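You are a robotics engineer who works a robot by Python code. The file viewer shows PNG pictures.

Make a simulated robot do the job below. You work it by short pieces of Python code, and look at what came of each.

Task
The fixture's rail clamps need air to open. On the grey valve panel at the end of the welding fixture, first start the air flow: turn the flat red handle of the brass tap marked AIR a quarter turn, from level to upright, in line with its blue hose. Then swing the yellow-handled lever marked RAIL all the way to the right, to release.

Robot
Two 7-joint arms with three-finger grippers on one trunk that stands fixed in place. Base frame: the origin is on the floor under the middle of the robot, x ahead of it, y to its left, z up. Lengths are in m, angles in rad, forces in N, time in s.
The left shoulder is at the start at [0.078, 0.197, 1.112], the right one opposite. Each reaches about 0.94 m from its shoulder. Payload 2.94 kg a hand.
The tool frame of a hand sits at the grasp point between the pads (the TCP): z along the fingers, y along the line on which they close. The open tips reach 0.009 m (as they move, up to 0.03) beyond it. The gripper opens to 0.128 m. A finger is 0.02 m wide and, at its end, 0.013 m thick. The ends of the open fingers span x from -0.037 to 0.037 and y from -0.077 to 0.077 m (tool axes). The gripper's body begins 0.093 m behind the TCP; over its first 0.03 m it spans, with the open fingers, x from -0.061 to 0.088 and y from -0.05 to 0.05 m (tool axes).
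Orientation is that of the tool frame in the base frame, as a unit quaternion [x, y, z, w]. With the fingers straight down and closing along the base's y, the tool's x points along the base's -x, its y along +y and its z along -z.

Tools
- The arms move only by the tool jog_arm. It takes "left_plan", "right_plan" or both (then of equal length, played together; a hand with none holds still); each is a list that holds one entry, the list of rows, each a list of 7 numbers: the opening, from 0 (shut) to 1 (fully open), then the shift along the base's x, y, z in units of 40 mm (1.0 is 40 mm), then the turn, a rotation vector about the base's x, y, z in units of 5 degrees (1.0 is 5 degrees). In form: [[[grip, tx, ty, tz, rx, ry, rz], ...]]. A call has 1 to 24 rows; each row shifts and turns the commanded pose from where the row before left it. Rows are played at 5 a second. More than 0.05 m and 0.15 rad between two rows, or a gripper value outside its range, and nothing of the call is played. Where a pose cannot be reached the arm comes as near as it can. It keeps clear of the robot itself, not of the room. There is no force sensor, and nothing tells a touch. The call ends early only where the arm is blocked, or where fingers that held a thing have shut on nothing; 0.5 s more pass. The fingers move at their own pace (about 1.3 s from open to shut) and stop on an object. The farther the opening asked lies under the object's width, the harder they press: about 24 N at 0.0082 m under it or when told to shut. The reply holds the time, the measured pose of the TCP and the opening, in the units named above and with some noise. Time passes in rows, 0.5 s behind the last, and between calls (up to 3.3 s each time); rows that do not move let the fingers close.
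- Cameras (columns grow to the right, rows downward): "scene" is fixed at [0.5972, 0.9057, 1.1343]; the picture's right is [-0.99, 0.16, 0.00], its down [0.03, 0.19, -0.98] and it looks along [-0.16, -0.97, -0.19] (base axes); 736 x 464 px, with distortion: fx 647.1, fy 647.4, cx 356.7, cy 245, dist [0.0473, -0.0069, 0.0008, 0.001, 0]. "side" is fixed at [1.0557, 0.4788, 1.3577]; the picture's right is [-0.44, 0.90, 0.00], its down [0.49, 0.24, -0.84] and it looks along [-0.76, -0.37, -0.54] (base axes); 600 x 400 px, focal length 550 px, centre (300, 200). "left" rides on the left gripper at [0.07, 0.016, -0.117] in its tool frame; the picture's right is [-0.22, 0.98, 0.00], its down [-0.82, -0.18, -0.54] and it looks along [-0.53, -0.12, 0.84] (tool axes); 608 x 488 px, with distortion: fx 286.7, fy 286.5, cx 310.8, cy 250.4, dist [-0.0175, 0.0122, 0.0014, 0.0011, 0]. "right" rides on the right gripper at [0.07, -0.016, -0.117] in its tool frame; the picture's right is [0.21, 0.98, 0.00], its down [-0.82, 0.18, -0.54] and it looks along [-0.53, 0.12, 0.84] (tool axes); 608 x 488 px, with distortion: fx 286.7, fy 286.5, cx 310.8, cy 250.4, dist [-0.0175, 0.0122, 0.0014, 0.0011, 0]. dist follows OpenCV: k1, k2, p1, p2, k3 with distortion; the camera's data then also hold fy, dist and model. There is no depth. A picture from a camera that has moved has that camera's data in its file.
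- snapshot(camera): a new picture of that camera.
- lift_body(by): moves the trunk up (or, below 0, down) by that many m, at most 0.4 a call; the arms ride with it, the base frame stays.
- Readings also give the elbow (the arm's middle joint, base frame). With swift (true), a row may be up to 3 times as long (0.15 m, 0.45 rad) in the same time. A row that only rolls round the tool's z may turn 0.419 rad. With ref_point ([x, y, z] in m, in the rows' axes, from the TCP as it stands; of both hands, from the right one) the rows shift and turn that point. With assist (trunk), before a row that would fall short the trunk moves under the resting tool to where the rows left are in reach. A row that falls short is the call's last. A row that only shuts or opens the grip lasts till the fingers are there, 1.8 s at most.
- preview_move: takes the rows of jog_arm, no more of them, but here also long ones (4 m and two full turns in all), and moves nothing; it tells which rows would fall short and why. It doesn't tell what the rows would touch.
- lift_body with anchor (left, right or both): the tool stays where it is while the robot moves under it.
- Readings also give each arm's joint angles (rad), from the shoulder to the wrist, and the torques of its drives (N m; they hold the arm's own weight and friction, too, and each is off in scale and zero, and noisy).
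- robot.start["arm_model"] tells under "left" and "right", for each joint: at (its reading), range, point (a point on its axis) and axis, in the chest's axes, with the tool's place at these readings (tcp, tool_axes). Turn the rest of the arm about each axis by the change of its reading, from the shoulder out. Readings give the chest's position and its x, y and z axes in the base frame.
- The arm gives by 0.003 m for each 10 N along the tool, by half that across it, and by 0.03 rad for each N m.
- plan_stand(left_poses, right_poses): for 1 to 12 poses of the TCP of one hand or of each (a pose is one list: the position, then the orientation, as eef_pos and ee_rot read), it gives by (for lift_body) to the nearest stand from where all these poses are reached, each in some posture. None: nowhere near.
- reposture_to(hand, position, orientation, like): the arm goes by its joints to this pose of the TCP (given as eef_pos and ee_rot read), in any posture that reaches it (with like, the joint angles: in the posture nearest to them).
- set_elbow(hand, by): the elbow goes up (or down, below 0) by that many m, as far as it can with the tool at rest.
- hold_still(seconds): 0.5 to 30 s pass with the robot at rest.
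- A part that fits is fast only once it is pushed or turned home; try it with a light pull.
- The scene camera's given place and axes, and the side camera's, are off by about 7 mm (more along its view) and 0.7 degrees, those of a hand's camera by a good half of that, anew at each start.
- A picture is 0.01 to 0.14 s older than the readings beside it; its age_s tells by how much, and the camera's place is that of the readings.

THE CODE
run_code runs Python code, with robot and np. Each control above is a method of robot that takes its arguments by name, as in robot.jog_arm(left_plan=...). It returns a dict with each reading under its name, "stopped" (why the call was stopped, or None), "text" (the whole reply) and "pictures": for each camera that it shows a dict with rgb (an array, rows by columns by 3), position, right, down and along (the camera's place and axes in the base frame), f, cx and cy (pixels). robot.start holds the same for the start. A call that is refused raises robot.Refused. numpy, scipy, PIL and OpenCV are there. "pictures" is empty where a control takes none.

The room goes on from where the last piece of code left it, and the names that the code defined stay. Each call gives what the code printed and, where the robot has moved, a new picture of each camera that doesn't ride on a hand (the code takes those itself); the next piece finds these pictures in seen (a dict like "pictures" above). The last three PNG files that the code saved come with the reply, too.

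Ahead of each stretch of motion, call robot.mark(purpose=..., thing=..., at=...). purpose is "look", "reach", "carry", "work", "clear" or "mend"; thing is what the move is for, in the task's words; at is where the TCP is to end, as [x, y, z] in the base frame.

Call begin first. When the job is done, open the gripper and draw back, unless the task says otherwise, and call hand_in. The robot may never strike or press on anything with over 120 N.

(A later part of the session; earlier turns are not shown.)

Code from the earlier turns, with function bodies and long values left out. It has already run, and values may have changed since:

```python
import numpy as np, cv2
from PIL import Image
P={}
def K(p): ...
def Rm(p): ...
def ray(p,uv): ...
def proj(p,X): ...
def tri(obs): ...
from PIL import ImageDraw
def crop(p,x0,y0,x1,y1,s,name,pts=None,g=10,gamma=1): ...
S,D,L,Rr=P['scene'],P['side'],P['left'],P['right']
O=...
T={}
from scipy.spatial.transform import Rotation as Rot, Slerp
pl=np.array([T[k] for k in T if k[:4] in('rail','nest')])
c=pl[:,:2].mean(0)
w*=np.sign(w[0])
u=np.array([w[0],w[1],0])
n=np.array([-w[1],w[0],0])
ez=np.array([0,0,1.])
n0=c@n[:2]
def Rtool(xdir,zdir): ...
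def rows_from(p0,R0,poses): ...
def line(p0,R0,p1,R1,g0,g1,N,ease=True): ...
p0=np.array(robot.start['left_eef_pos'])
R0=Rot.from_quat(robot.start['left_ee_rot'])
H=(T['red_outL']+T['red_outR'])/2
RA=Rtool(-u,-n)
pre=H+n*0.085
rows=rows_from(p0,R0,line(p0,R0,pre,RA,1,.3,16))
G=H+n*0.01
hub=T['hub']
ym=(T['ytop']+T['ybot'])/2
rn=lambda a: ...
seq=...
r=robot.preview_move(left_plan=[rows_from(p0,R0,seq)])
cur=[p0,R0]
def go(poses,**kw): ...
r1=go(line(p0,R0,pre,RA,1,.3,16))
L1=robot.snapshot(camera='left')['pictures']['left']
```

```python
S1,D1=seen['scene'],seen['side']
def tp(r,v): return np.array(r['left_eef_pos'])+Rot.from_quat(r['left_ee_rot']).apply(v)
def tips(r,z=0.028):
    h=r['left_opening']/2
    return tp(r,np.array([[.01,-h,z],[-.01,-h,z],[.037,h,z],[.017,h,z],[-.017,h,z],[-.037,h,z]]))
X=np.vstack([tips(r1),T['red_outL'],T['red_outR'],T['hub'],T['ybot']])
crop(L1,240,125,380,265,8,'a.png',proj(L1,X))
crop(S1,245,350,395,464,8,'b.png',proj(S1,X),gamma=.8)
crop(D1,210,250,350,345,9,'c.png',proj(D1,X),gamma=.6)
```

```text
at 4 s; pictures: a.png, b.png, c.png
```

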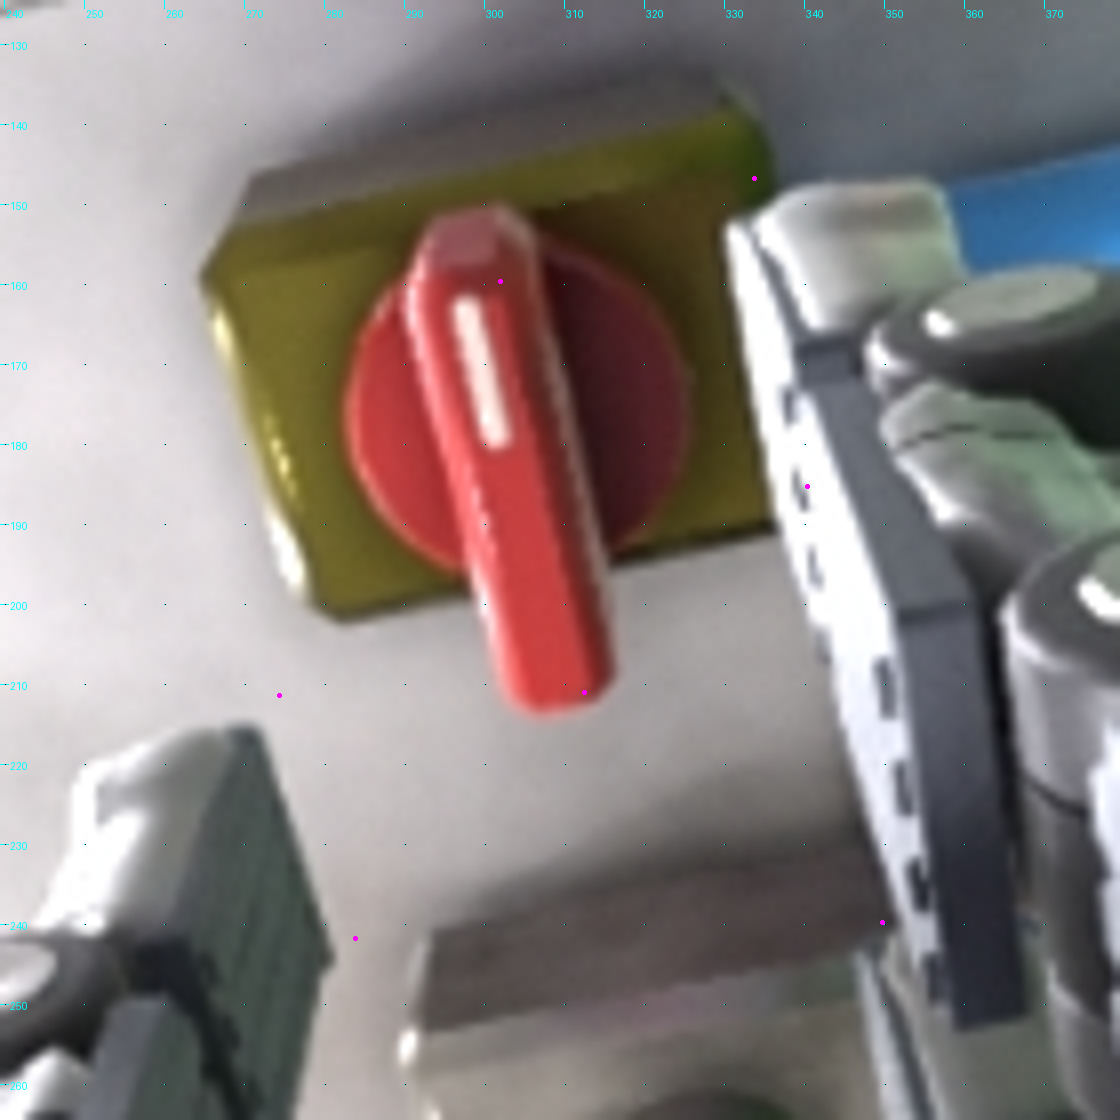

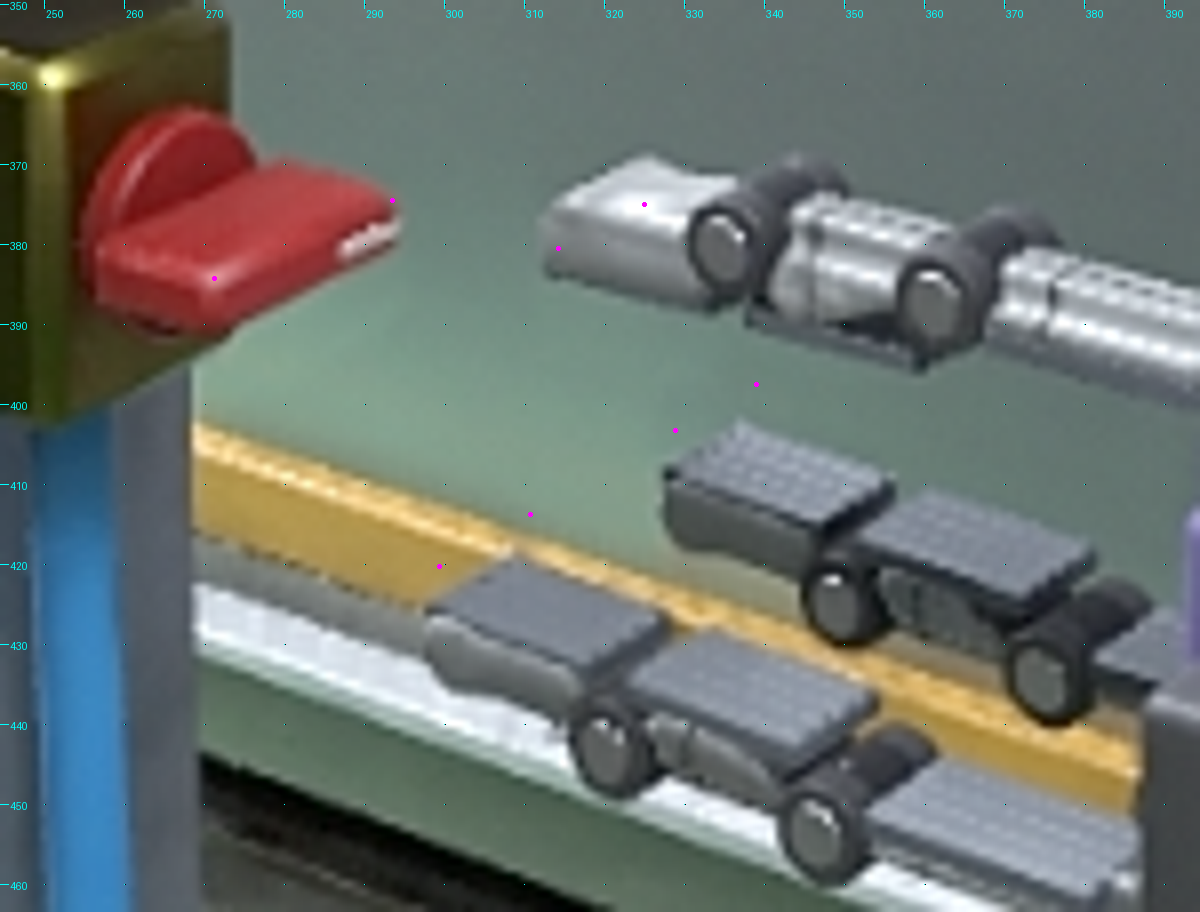

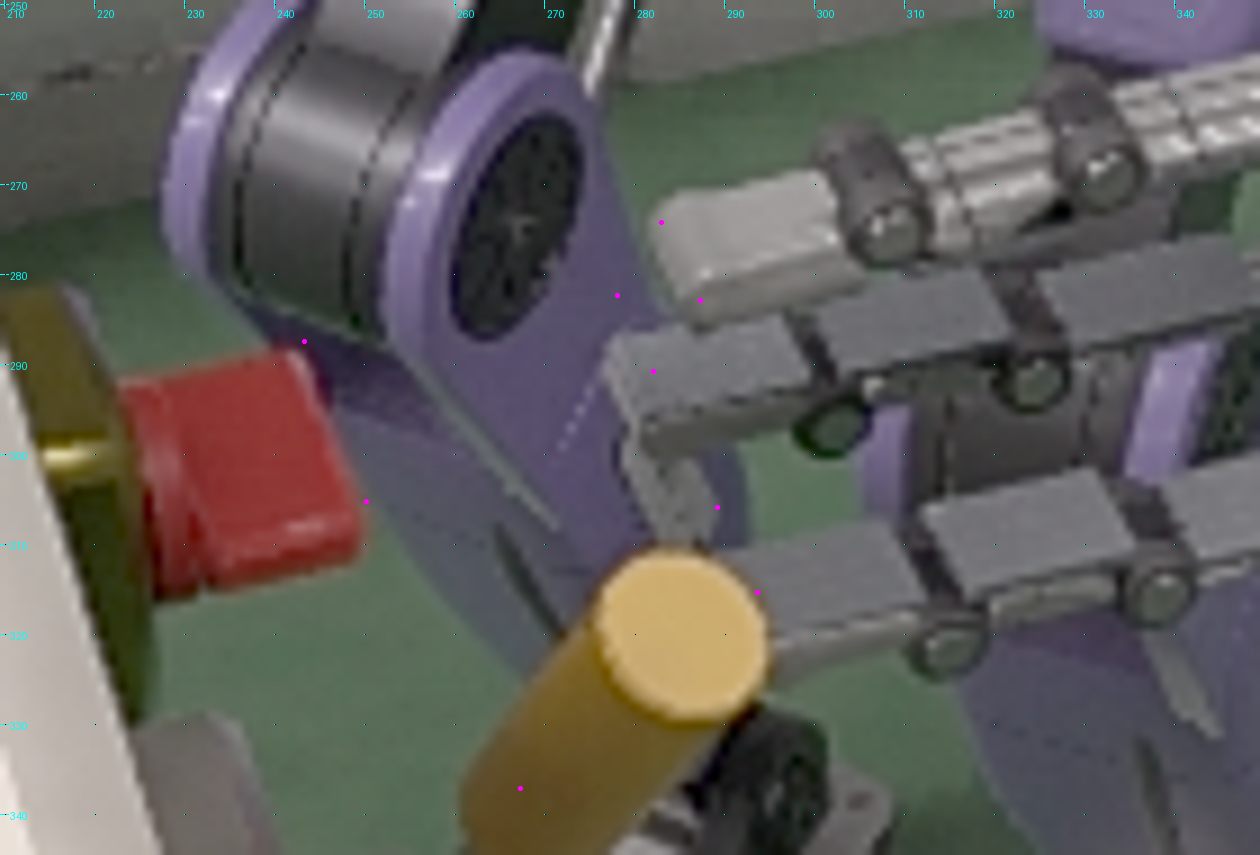

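```python
crop(L1,230,225,390,410,6,'a.png')
crop(L1,110,130,250,310,6,'b.png',gamma=4)
crop(S1,40,355,150,464,9,'c.png',gamma=.7)
```

```text
at 4 s; pictures: a.png, b.png, c.png
```

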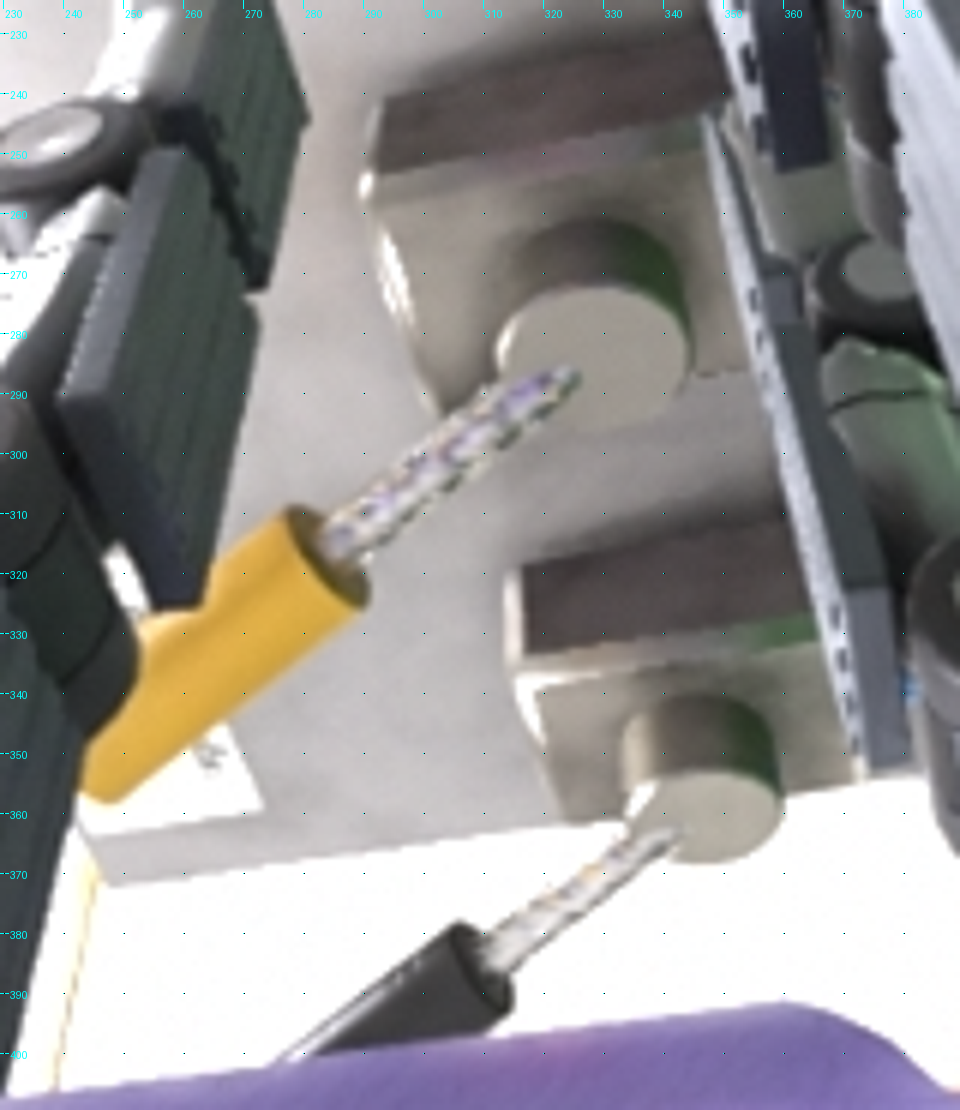

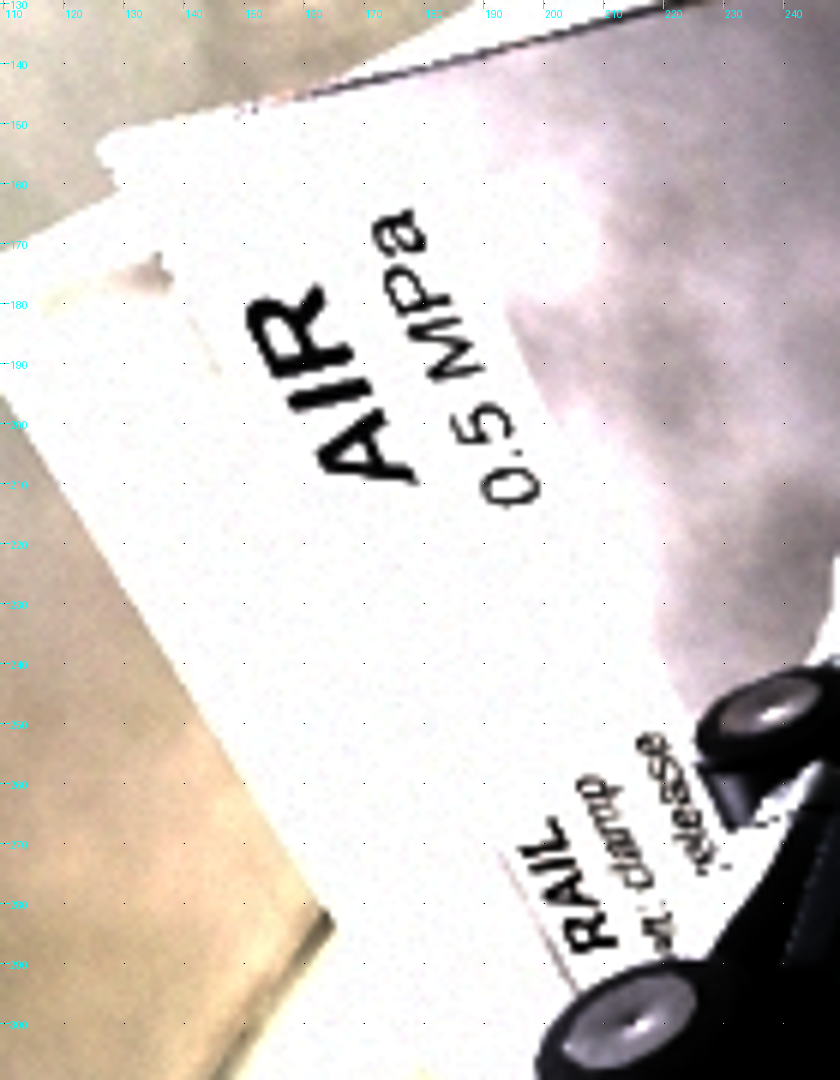

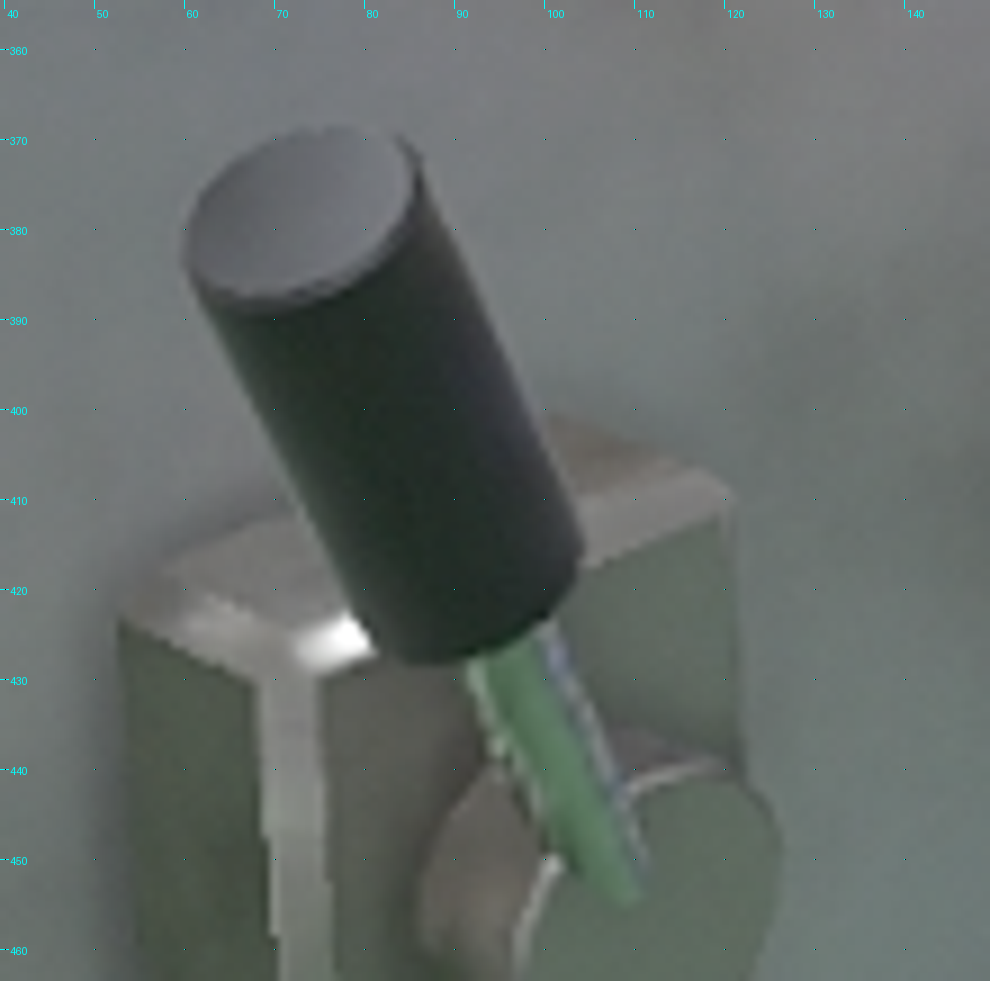

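```python
from scipy.optimize import least_squares
views={'S':(S,0),'D':(D,1),'L':(L,2),'L1':(L1,2),'R':(Rr,3)}
OB={
'ytop':dict(S=(187.2,339.7),D=(285.3,319.8),L=(241.3,343.5)),
'ybot':dict(S=(197,375.5),D=(269.5,339.5),L=(232,321),L1=(283.8,317)),
'btop':dict(S=(73.2,378.5),L=(302.8,367.5)),
'bbot':dict(S=(91.5,418),L=(290.3,345.5),L1=(309.6,385.7)),
'hub':dict(S=(209,410.5),L=(224.5,300),L1=(328,284)),
'hubN':dict(S=(111.5,455.5),L=(279,323.7),L1=(346.7,360.5)),
'rail_tl':dict(S=(136.3,273),L=(214.3,398.7)),
'rail_tr':dict(S=(203.3,259),L=(157.6,380.6)),
'rail_br':dict(S=(204.7,297),L=(169.8,355)),
'rail_bl':dict(S=(138.8,314.7),L=(220.8,373)),
'nest_tr':dict(S=(111,279),L=(230.6,404.3)),
'nest_br':dict(S=(113.7,322),L=(236.7,378.5)),
'nest_bl':dict(S=(24.5,346.6),L=(281.7,394.5),L1=(273.3,359.7)),
'air_I':dict(S=(241.3,260.3),L1=(164.3,195)),
'air_0':dict(S=(228.3,281),L1=(194.3,210.5)),
'red_outL':dict(S=(271,383.5),D=(248.5,306.5),R=(480.5,172),L1=(303,212)),
'red_outR':dict(S=(293,374),D=(242.5,289),R=(472,147),L1=(292,159)),
'red_inL':dict(S=(256.5,380.5),D=(232.5,310.5),R=(464,181.5)),
'white':dict(S=(290.5,379.3),L1=(299.7,171)),
'disc':dict(S=(267.3,378),L1=(304.2,175.8)),
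'brassTL':dict(S=(251.5,358.5),D=(222,299),R=(463,190),L1=(278,200)),
'brassTR':dict(S=(272,350.5),D=(217.5,281.5),R=(454,166),L1=(267,156.5)),
}
FT=[dict(L1=(271.5,215.3)),dict(L1=(280.8,245),S=(312.5,383.7),D=(286.5,286)),
    dict(L1=(330.2,152),S=(337,402),D=(277,287)),dict(S=(327.5,408),D=(280.7,295.5)),
    dict(L1=(346.3,243),S=(308.5,418.3)),dict(S=(297.5,425))]
def adj(p,c):
    q=dict(p);R=Rm(p);R2=Rot.from_rotvec(c[3:]).as_matrix()@R
    q['position']=p['position']+R.T@c[:3];q['right'],q['down'],q['along']=R2;return q
names=list(OB)
def res(x):
    C=x[:24].reshape(4,6);zt,xi,xo,h=x[24:28];X=x[28:].reshape(-1,3)
    V={k:adj(p,C[i]) for k,(p,i) in views.items()}
    o=[]
    for i,s in enumerate([1,1,.6,.6]): o+=list(C[i]/(np.array([.005,.005,.008,.008,.008,.008])*s))
    for k,Xk in zip(names,X):
        sg=1.2 if k[:3] in('red','bra') else .5
        for v,uv in OB[k].items(): o+=list((proj(V[v],Xk)[0]-uv)/sg)
    F=tp(r1,np.array([[.01,-h,zt],[-.01,-h,zt],[xo,h,zt],[xi,h,zt],[-xi,h,zt],[-xo,h,zt]]))
    for f,ob in zip(F,FT):
        for v,uv in ob.items(): o+=list((proj(V[v],f)[0]-uv)/.6)
    o+=[(zt-.028)/.002,(xi-.017)/.001,(xo-.037)/.0005,(h-.019)/.0005]
    return np.array(o)
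x0=np.r_[np.zeros(24),.028,.017,.037,.019,np.ravel([tri([(views[v][0],uv) for v,uv in OB[k].items()])[0] for k in names])]
sol=least_squares(res,x0,x_scale=.001)
print(sol.cost,len(sol.fun),np.abs(sol.fun).max());C=sol.x[:24].reshape(4,6);print(C.round(4),sol.x[24:28])
W=dict(zip(names,sol.x[28:].reshape(-1,3)))
pl=np.array([W[k] for k in W if k[:4] in('rail','nest','air_')])
c=pl[:,:2].mean(0);w=np.linalg.svd(pl[:,:2]-c)[2][0];w*=np.sign(w[0]);print('yaw',np.degrees(np.arctan2(w[1],w[0])))
for k in W: print(k,round(W[k]@u,4),round(W[k]@n-n0,4),round(W[k][2],4))
p=np.array(r1['left_eef_pos']);print('tcp',p@u,p@n-n0,p[2])
```

```text
11.143731176307476 172 1.8263893161766496
[[-0.0019 -0.0007  0.0001 -0.0059 -0.0023  0.0059]
 [-0.0023 -0.0033  0.004  -0.0024 -0.0033 -0.0046]
 [ 0.0014 -0.0022 -0.0023 -0.0012 -0.0032 -0.0013]
 [-0.0009  0.0006  0.0006  0.0007  0.0009  0.0001]] [0.02947205 0.01731731 0.03707218 0.01941019]
yaw 45.219154882994474
ytop 0.6594 0.0803 0.9194
ybot 0.6372 0.0669 0.8711
btop 0.7789 0.079 0.9189
bbot 0.7576 0.0666 0.8715
hub 0.6136 0.0564 0.8206
hubN 0.7336 0.0561 0.821
rail_tl 0.6595 0.0051 0.9767
rail_tr 0.5686 0.0042 0.976
rail_br 0.5684 0.0039 0.9304
rail_bl 0.6585 0.0039 0.931
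nest_tr 0.6882 0.0036 0.976
nest_br 0.6884 0.004 0.9308
nest_bl 0.779 0.0042 0.9313
air_I 0.5085 0.0044 0.9639
air_0 0.5308 0.0041 0.942
red_outL 0.528 0.0689 0.8252
red_outR 0.4872 0.069 0.8235
red_inL 0.5288 0.0461 0.8243
white 0.4954 0.0711 0.82
disc 0.508 0.0441 0.8199
brassTL 0.5265 0.0349 0.8484
brassTR 0.4884 0.0352 0.8471
tcp 0.5104162995484021 0.15617656436743946 0.8167
at 4 s; pictures: none, as the robot has not moved
```

```python
def PP(a,b,z): return u*a+n*(b+n0)+ez*z
def pc(X): return np.array([X@u,X@n-n0,X[2]]).round(4)
def onplane(p,uv,b):
    o,d=ray(p,uv);return o+d*((b+n0-o@n)/(d@n))
La=adj(L1,C[2])
print(pc(onplane(La,(297.7,157),.069)),pc(onplane(La,(309,213.3),.070)))
G=PP(.508,.080,.820)
robot.mark(purpose='reach',thing='flat red handle of the AIR tap',at=[float(x) for x in G])
r2=go(line(cur[0],cur[1],G,RA,.3,.3,6))
L2=robot.snapshot(camera='left')['pictures']['left'];S2=r2['pictures']['scene'];D2=r2['pictures']['side']
X=np.vstack([tips(r2,.0295),W['disc'],W['white'],PP(.508+.021,.070,.82),PP(.508-.021,.070,.82)])
crop(L2,220,130,400,320,6,'a.png',proj(adj(L2,C[2]),X))
crop(S2,225,335,345,435,9,'b.png',proj(adj(S2,C[0]),X),gamma=.8)
crop(D2,200,260,310,350,9,'c.png',proj(adj(D2,C[1]),X),gamma=.6)
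```

```text
[0.4861 0.069  0.8192] [0.5297 0.07   0.8209]
t: 5.5
left_eef_pos: [0.5582, 0.1628, 0.8203]
left_ee_rot: [-0.271, 0.653, -0.652, 0.272]
left_opening: 0.038
left_joint angles: [0.326, 0.871, -0.089, 2.018, 2.389, -0.302, -0.073]
left_joint torques: [7.43, 14.03, 6.38, 8.92, 0.6, -0.3, 0.04]
left_elbow: [0.0803, 0.4654, 0.8496]
right_eef_pos: [0.5801, -0.0686, 1.0958]
right_ee_rot: [0.001, 1.0, -0.001, 0.002]
right_opening: 0.128
right_joint angles: [2.178, 0.998, -0.923, 1.644, -1.365, 2.004, -1.93]
right_joint torques: [22.43, 7.42, 12.96, 1.68, -0.05, 0.21, 0.52]
right_elbow: [0.4487, -0.3391, 1.1867]
left joints allow a turn about the tool's z of: [3.316, -3.491]
trunk travel left (down, up): [-0.315, 0.232]
chest position: [0.0704, -0.0, 1.1114]
chest axes: [[0.8308, -0.0001, -0.5565], [0.0001, 1.0, 0.0], [0.5565, 0.0, 0.8308]]
stopped None
err mm (u,n,z) [0.6 0.5 0.3] deg [ 0.04 -0.11 -0.07]
Traceback (most recent call last):
  File "code10", line 10, in <module>
    L2=robot.snapshot(camera='left')['pictures']['left'];S2=r2['pictures']['scene'];D2=r2['pictures']['side']
                                                            ~~~~~~~~~~~~~~^^^^^^^^^
KeyError: 'scene'
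at 6 s; pictures: scene, side
```

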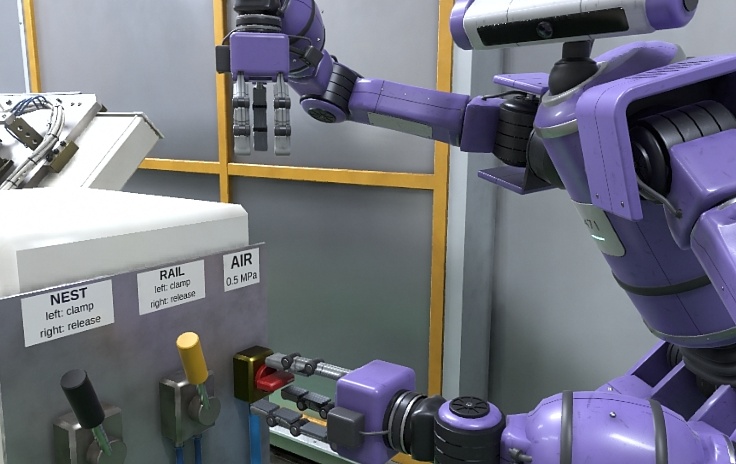

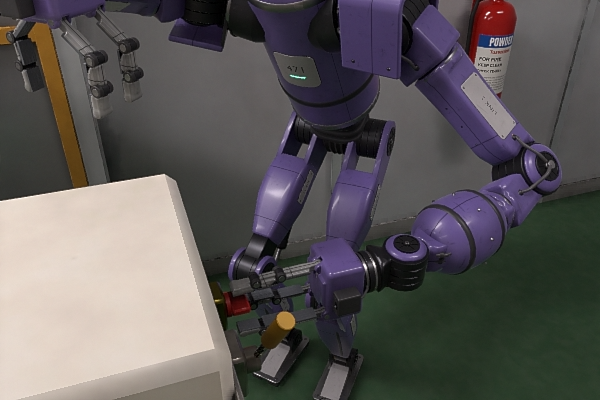

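```python
S2,D2=seen['scene'],seen['side']
X=np.vstack([tips(r2,.0295),W['disc'],W['white'],PP(.508+.021,.070,.82),PP(.508-.021,.070,.82)])
crop(L2,220,130,400,320,6,'a.png',proj(adj(L2,C[2]),X))
crop(S2,225,335,345,435,9,'b.png',proj(adj(S2,C[0]),X),gamma=.8)
crop(D2,200,260,310,350,9,'c.png',proj(adj(D2,C[1]),X),gamma=.6)
```

```text
at 6 s; pictures: a.png, b.png, c.png
```

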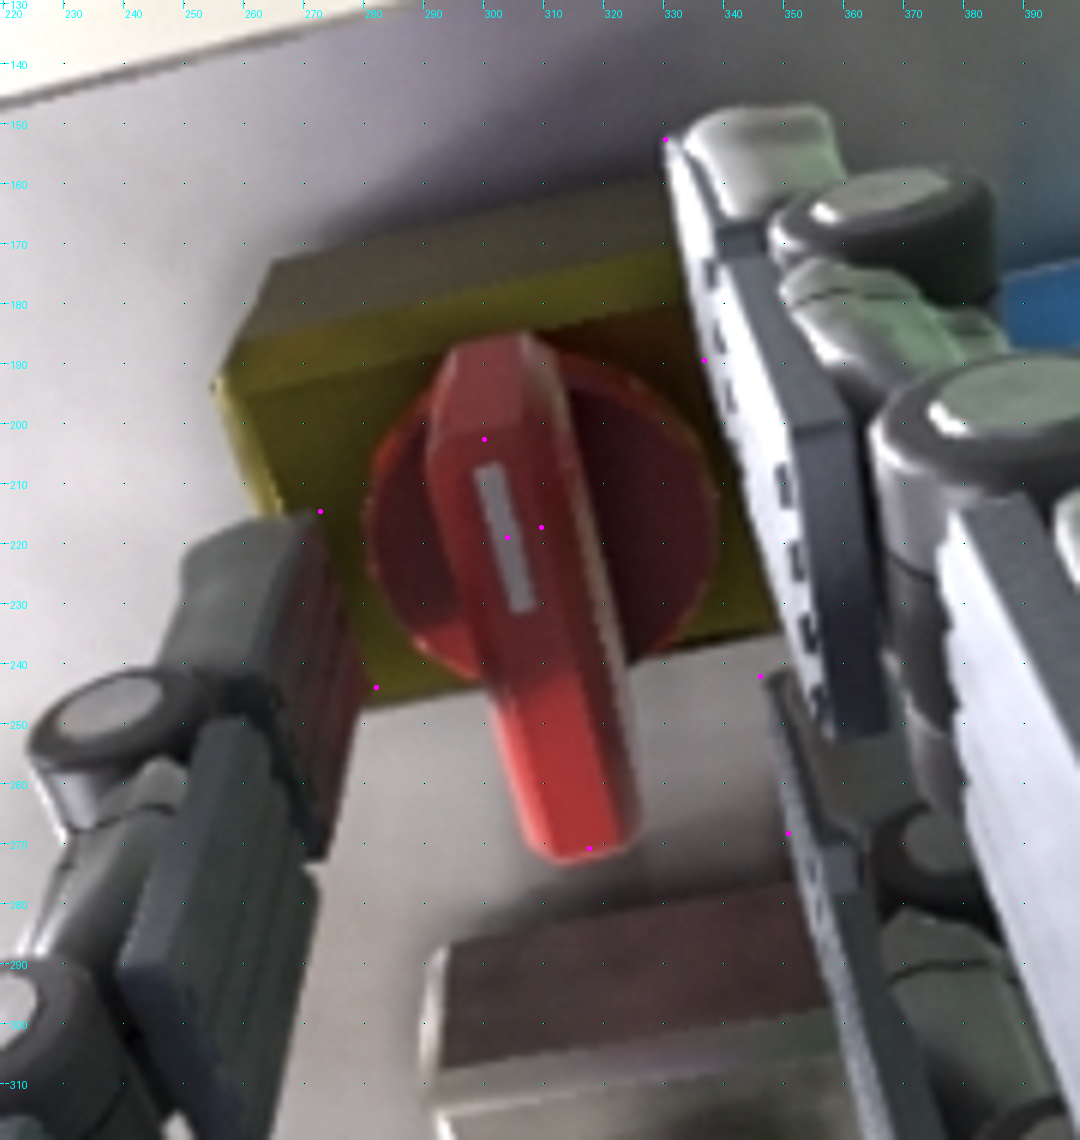

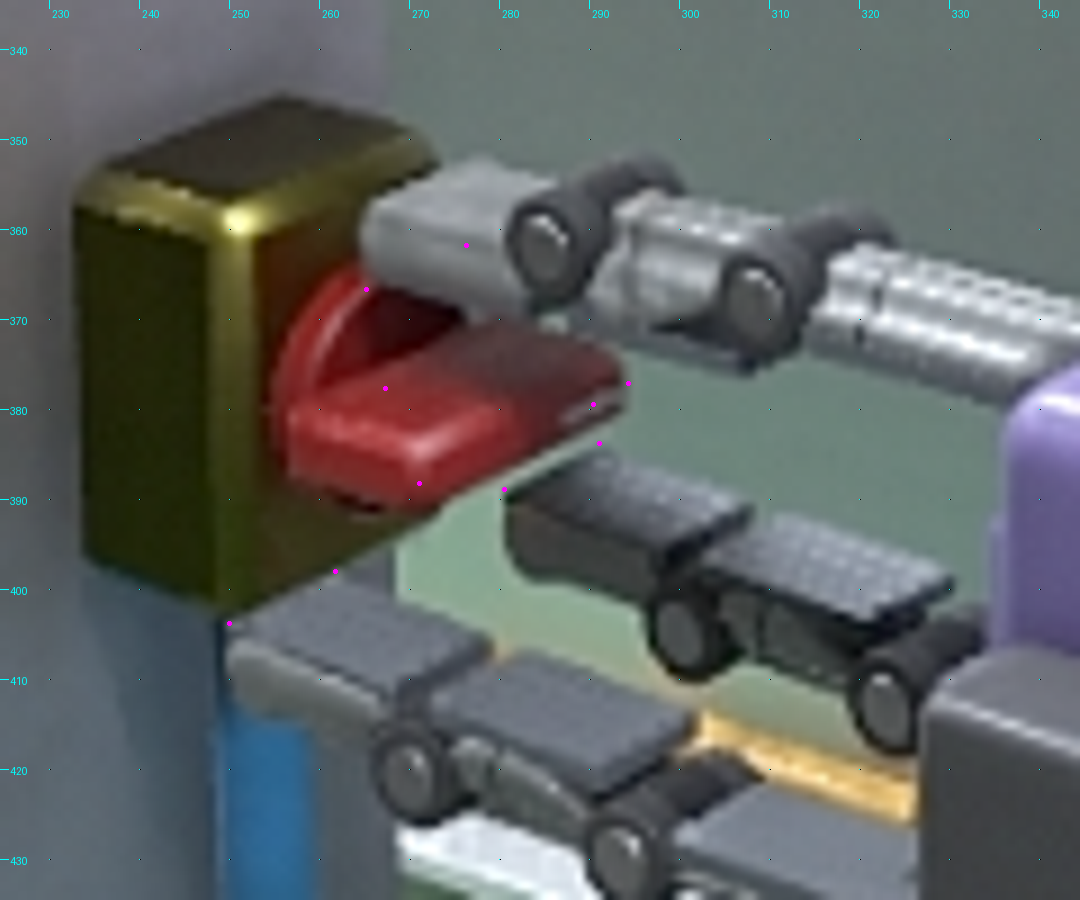

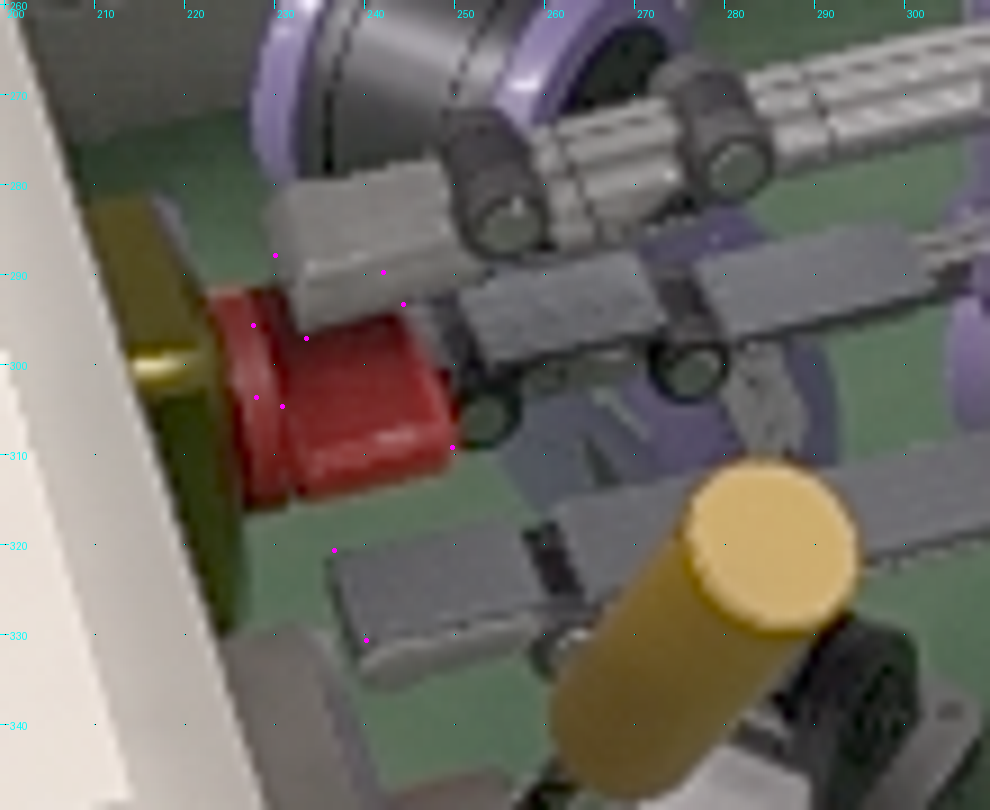

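```python
def rect(p,a0,z0,b,half,s,name,gamma=.8):
    N=int(2*half*s*1000);g=(np.arange(N)+.5)/(s*1000)-half
    A,Z=np.meshgrid(a0-g,z0-g)
    X=A[...,None]*u+n*(b+n0)+Z[...,None]*ez
    uv=proj(p,X.reshape(-1,3)).reshape(N,N,2).astype(np.float32)
    a=cv2.remap(p['rgb'],uv[...,0],uv[...,1],cv2.INTER_CUBIC);a=(255*(a/255.)**gamma).astype(np.uint8)
    im=Image.fromarray(a);d=ImageDraw.Draw(im)
    d.line([0,N/2,N,N/2],fill='cyan');d.line([N/2,0,N/2,N],fill='cyan')
    for k in range(-20,21):
        x=N/2+k*10*s;d.line([x,N/2-5,x,N/2+5],fill='cyan');d.line([N/2-5,x,N/2+5,x],fill='cyan')
    im.save(name)
rect(adj(L2,C[2]),.508,.82,.0705,.04,10,'a.png')
rect(adj(L1,C[2]),.508,.82,.0705,.04,10,'b.png')
rect(adj(L2,C[2]),.508,.82,.044,.04,10,'c.png')
seq=[(G,rn(-a)*RA,0) for a in(30,60,90)]+[(G+n*.06,rn(-90)*RA,.3),(ym+n*.07,rn(-65)*RA,.4),(ym+n*.01,rn(-65)*RA,.4)]+[(hub+rn(-a).apply(ym+n*.01-hub),rn(-65-a)*RA,0) for a in(25,50)]
print(robot.preview_move(left_plan=[rows_from(cur[0],cur[1],seq)])['text'])
```

```text
every row is in reach
at 6 s; pictures: scene, side, a.png, b.png, c.png
```

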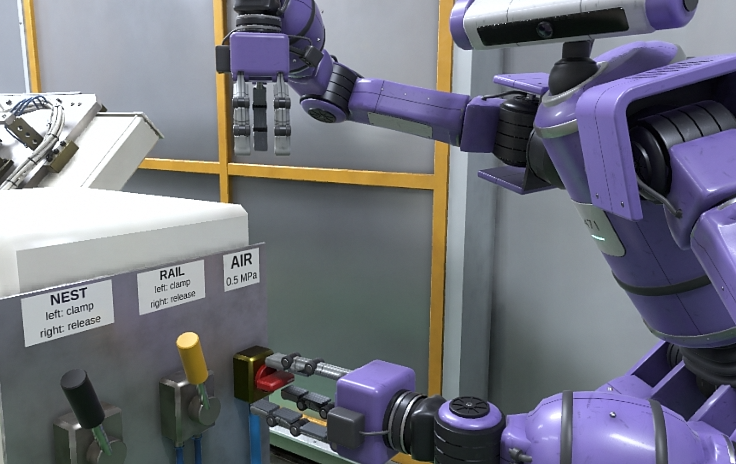

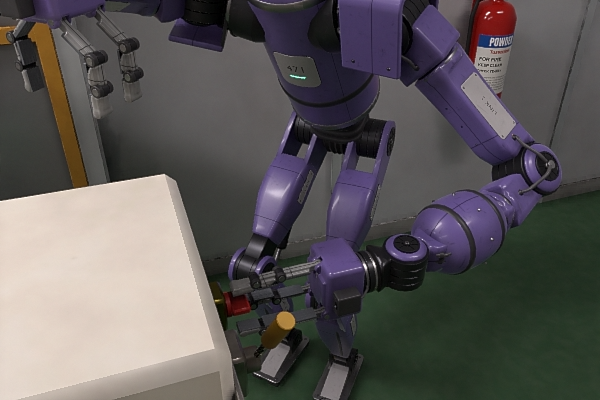

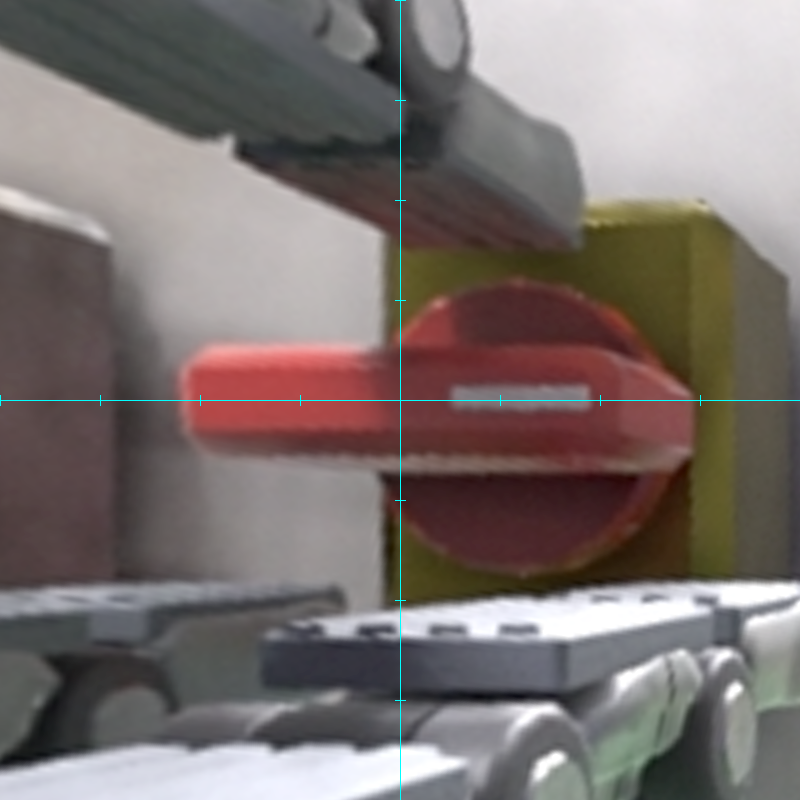

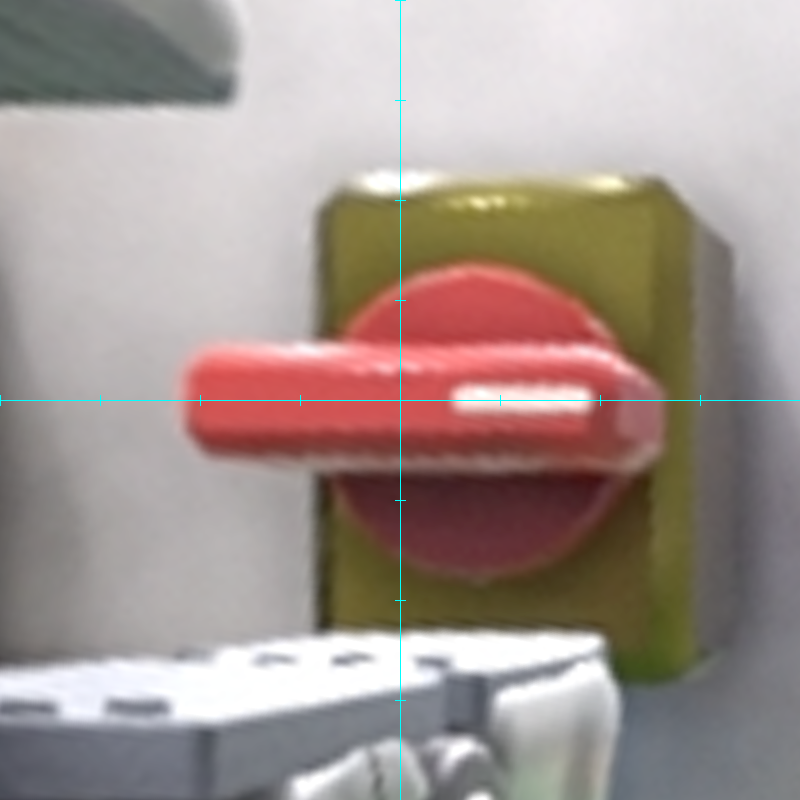

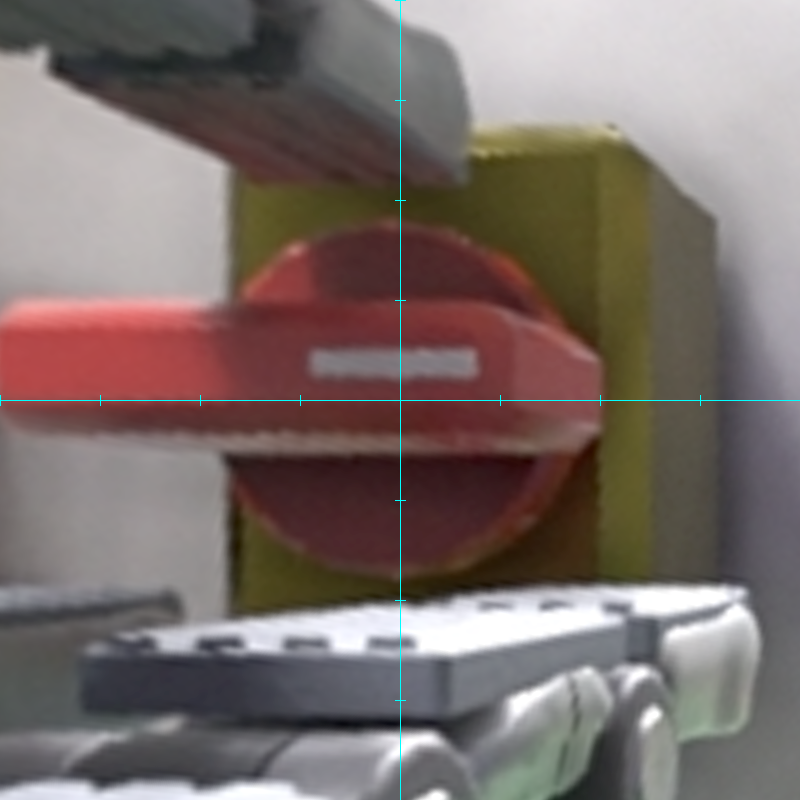

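```python
robot.mark(purpose='work',thing='flat red handle of the AIR tap',at=[float(x) for x in G])
r3=go([(G,RA,0.02)])
if r3['left_opening']>0.006:
    r4=go([(G,rn(a)*RA,0.02) for a in (3,7,12)])
L3=robot.snapshot(camera='left')['pictures']['left']
S3=robot.snapshot(camera='scene')['pictures']['scene']
rect(adj(L3,C[2]),.508,.82,.0705,.04,10,'a.png')
crop(S3,225,335,345,435,8,'b.png',gamma=.8)
```

```text
t: 6.2
left_eef_pos: [0.5582, 0.1628, 0.82]
left_ee_rot: [-0.271, 0.653, -0.653, 0.272]
left_opening: 0.0111
left_joint angles: [0.326, 0.869, -0.091, 2.018, 2.389, -0.304, -0.073]
left_joint torques: [7.55, 13.99, 6.81, 9.62, 0.67, -0.06, -0.01]
left_elbow: [0.0803, 0.4654, 0.8496]
right_eef_pos: [0.5802, -0.0686, 1.0958]
right_ee_rot: [0.001, 1.0, -0.001, 0.002]
right_opening: 0.128
right_joint angles: [2.178, 0.998, -0.923, 1.644, -1.365, 2.004, -1.93]
right_joint torques: [23.5, 6.78, 13.08, 1.77, -0.12, 0.26, 0.55]
right_elbow: [0.4487, -0.3391, 1.1867]
left joints allow a turn about the tool's z of: [3.316, -3.491]
trunk travel left (down, up): [-0.315, 0.232]
chest position: [0.0705, 0.0001, 1.1114]
chest axes: [[0.8308, -0.0001, -0.5566], [0.0, 1.0, -0.0001], [0.5566, 0.0001, 0.8308]]
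stopped None
err mm (u,n,z) [0.6 0.5 0. ] deg [-0.03 -0.07 -0.1 ]
t: 7.4
left_eef_pos: [0.5582, 0.1628, 0.82]
left_ee_rot: [0.337, -0.622, 0.677, -0.203]
left_opening: 0.0111
left_joint angles: [0.328, 0.887, -0.103, 2.019, 2.436, -0.29, 0.093]
left_joint torques: [6.27, 13.09, 5.47, 10.58, 0.88, -1.09, 0.26]
left_elbow: [0.0846, 0.472, 0.8551]
right_eef_pos: [0.5805, -0.0685, 1.0956]
right_ee_rot: [0.001, 1.0, -0.001, 0.001]
right_opening: 0.128
right_joint angles: [2.178, 0.998, -0.923, 1.644, -1.365, 2.004, -1.93]
right_joint torques: [23.47, 7.03, 12.69, 1.81, -0.1, 0.19, 0.48]
right_elbow: [0.4487, -0.3391, 1.1867]
left joints allow a turn about the tool's z of: [3.491, -3.142]
trunk travel left (down, up): [-0.315, 0.232]
chest position: [0.0705, -0.0012, 1.1121]
chest axes: [[0.8306, -0.0001, -0.5569], [0.0, 1.0, -0.0002], [0.5569, 0.0002, 0.8306]]
stopped None
err mm (u,n,z) [0.6 0.5 0. ] deg [ 0.05 -0.24 -0.11]
at 7 s; pictures: scene, side, a.png, b.png
```

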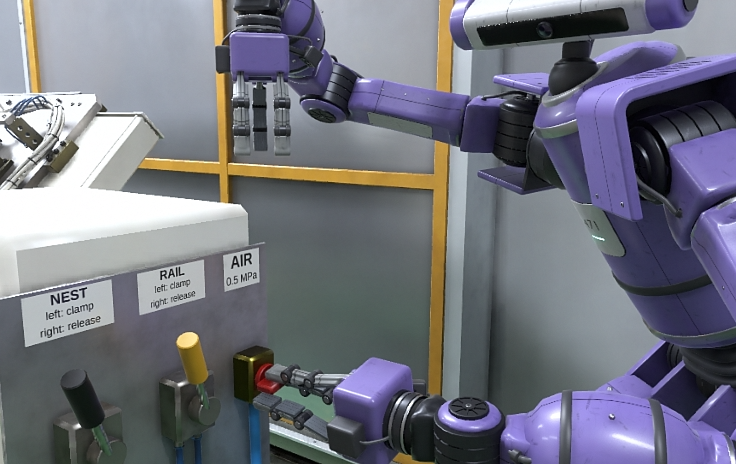

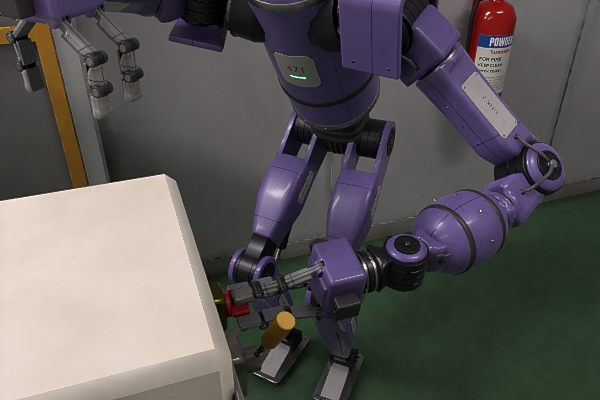

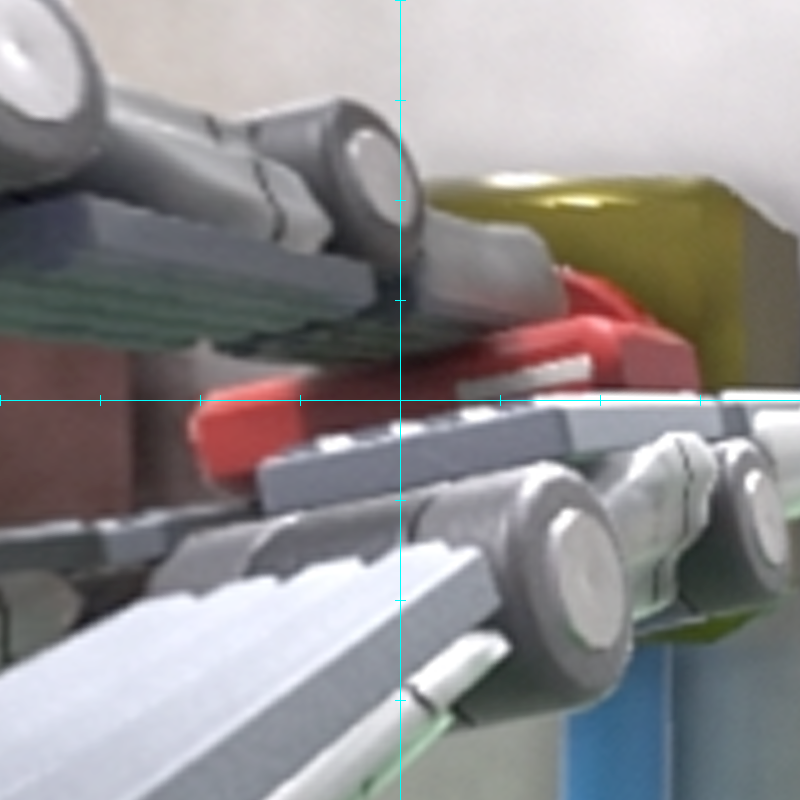

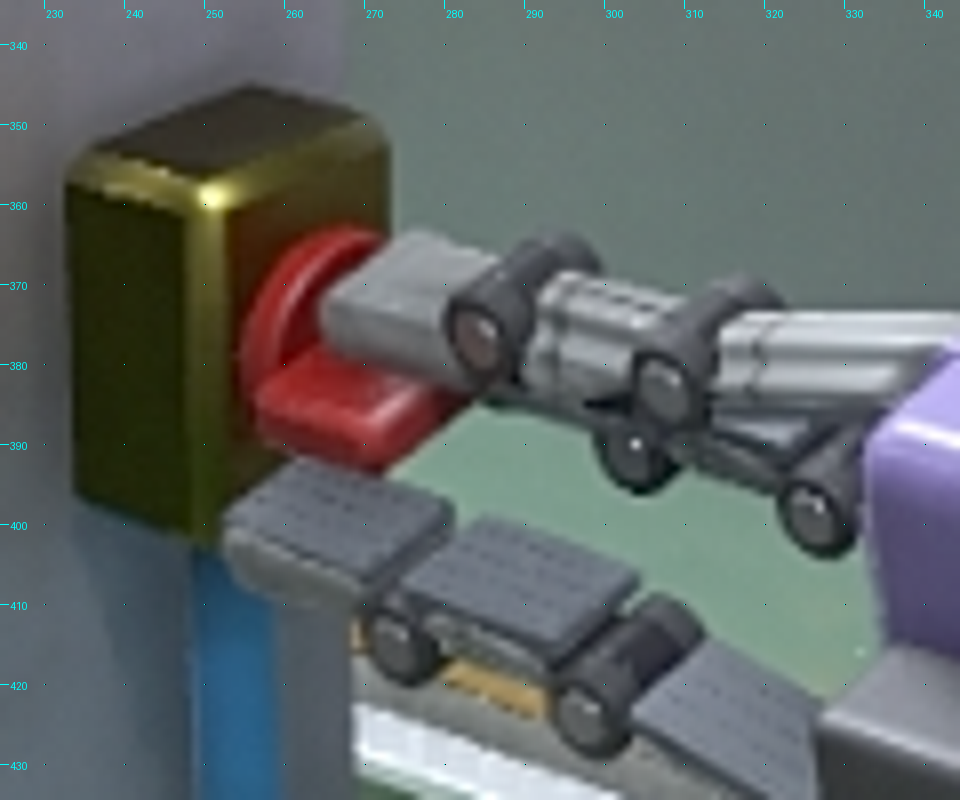

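```python
r5=go([(G,rn(a)*RA,0.02) for a in (17,24,32,40,48,56,64,72,79,85,89,91)])
L5=robot.snapshot(camera='left')['pictures']['left']
S5=robot.snapshot(camera='scene')['pictures']['scene']
rect(adj(L5,C[2]),.508,.82,.0705,.04,10,'a.png')
crop(S5,225,335,345,435,8,'b.png',gamma=.8)
Image.fromarray(L5['rgb']).resize((1216,976),Image.LANCZOS).save('c.png')
```

```text
t: 10.0
left_eef_pos: [0.5582, 0.1627, 0.8202]
left_ee_rot: [0.656, -0.267, 0.654, 0.268]
left_opening: 0.0111
left_joint angles: [0.326, 0.89, -0.108, 2.025, 2.445, -0.276, 1.454]
left_joint torques: [7.86, 12.51, 6.74, 10.97, 1.17, -0.85, 0.45]
left_elbow: [0.0862, 0.4706, 0.859]
right_eef_pos: [0.5806, -0.0683, 1.0955]
right_ee_rot: [0.001, 1.0, -0.001, 0.001]
right_opening: 0.128
right_joint angles: [2.176, 0.998, -0.923, 1.644, -1.367, 2.004, -1.93]
right_joint torques: [23.23, 6.95, 12.87, 1.87, -0.05, 0.28, 0.53]
right_elbow: [0.4487, -0.3391, 1.1867]
left joints allow a turn about the tool's z of: [4.887, -1.92]
trunk travel left (down, up): [-0.315, 0.232]
chest position: [0.071, 0.0002, 1.1115]
chest axes: [[0.8308, -0.0002, -0.5565], [0.0, 1.0, -0.0004], [0.5565, 0.0003, 0.8308]]
stopped None
err mm (u,n,z) [0.5 0.4 0.2] deg [ 0.12 -0.86  0.32]
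at 10 s; pictures: scene, side, a.png, b.png, c.png
```

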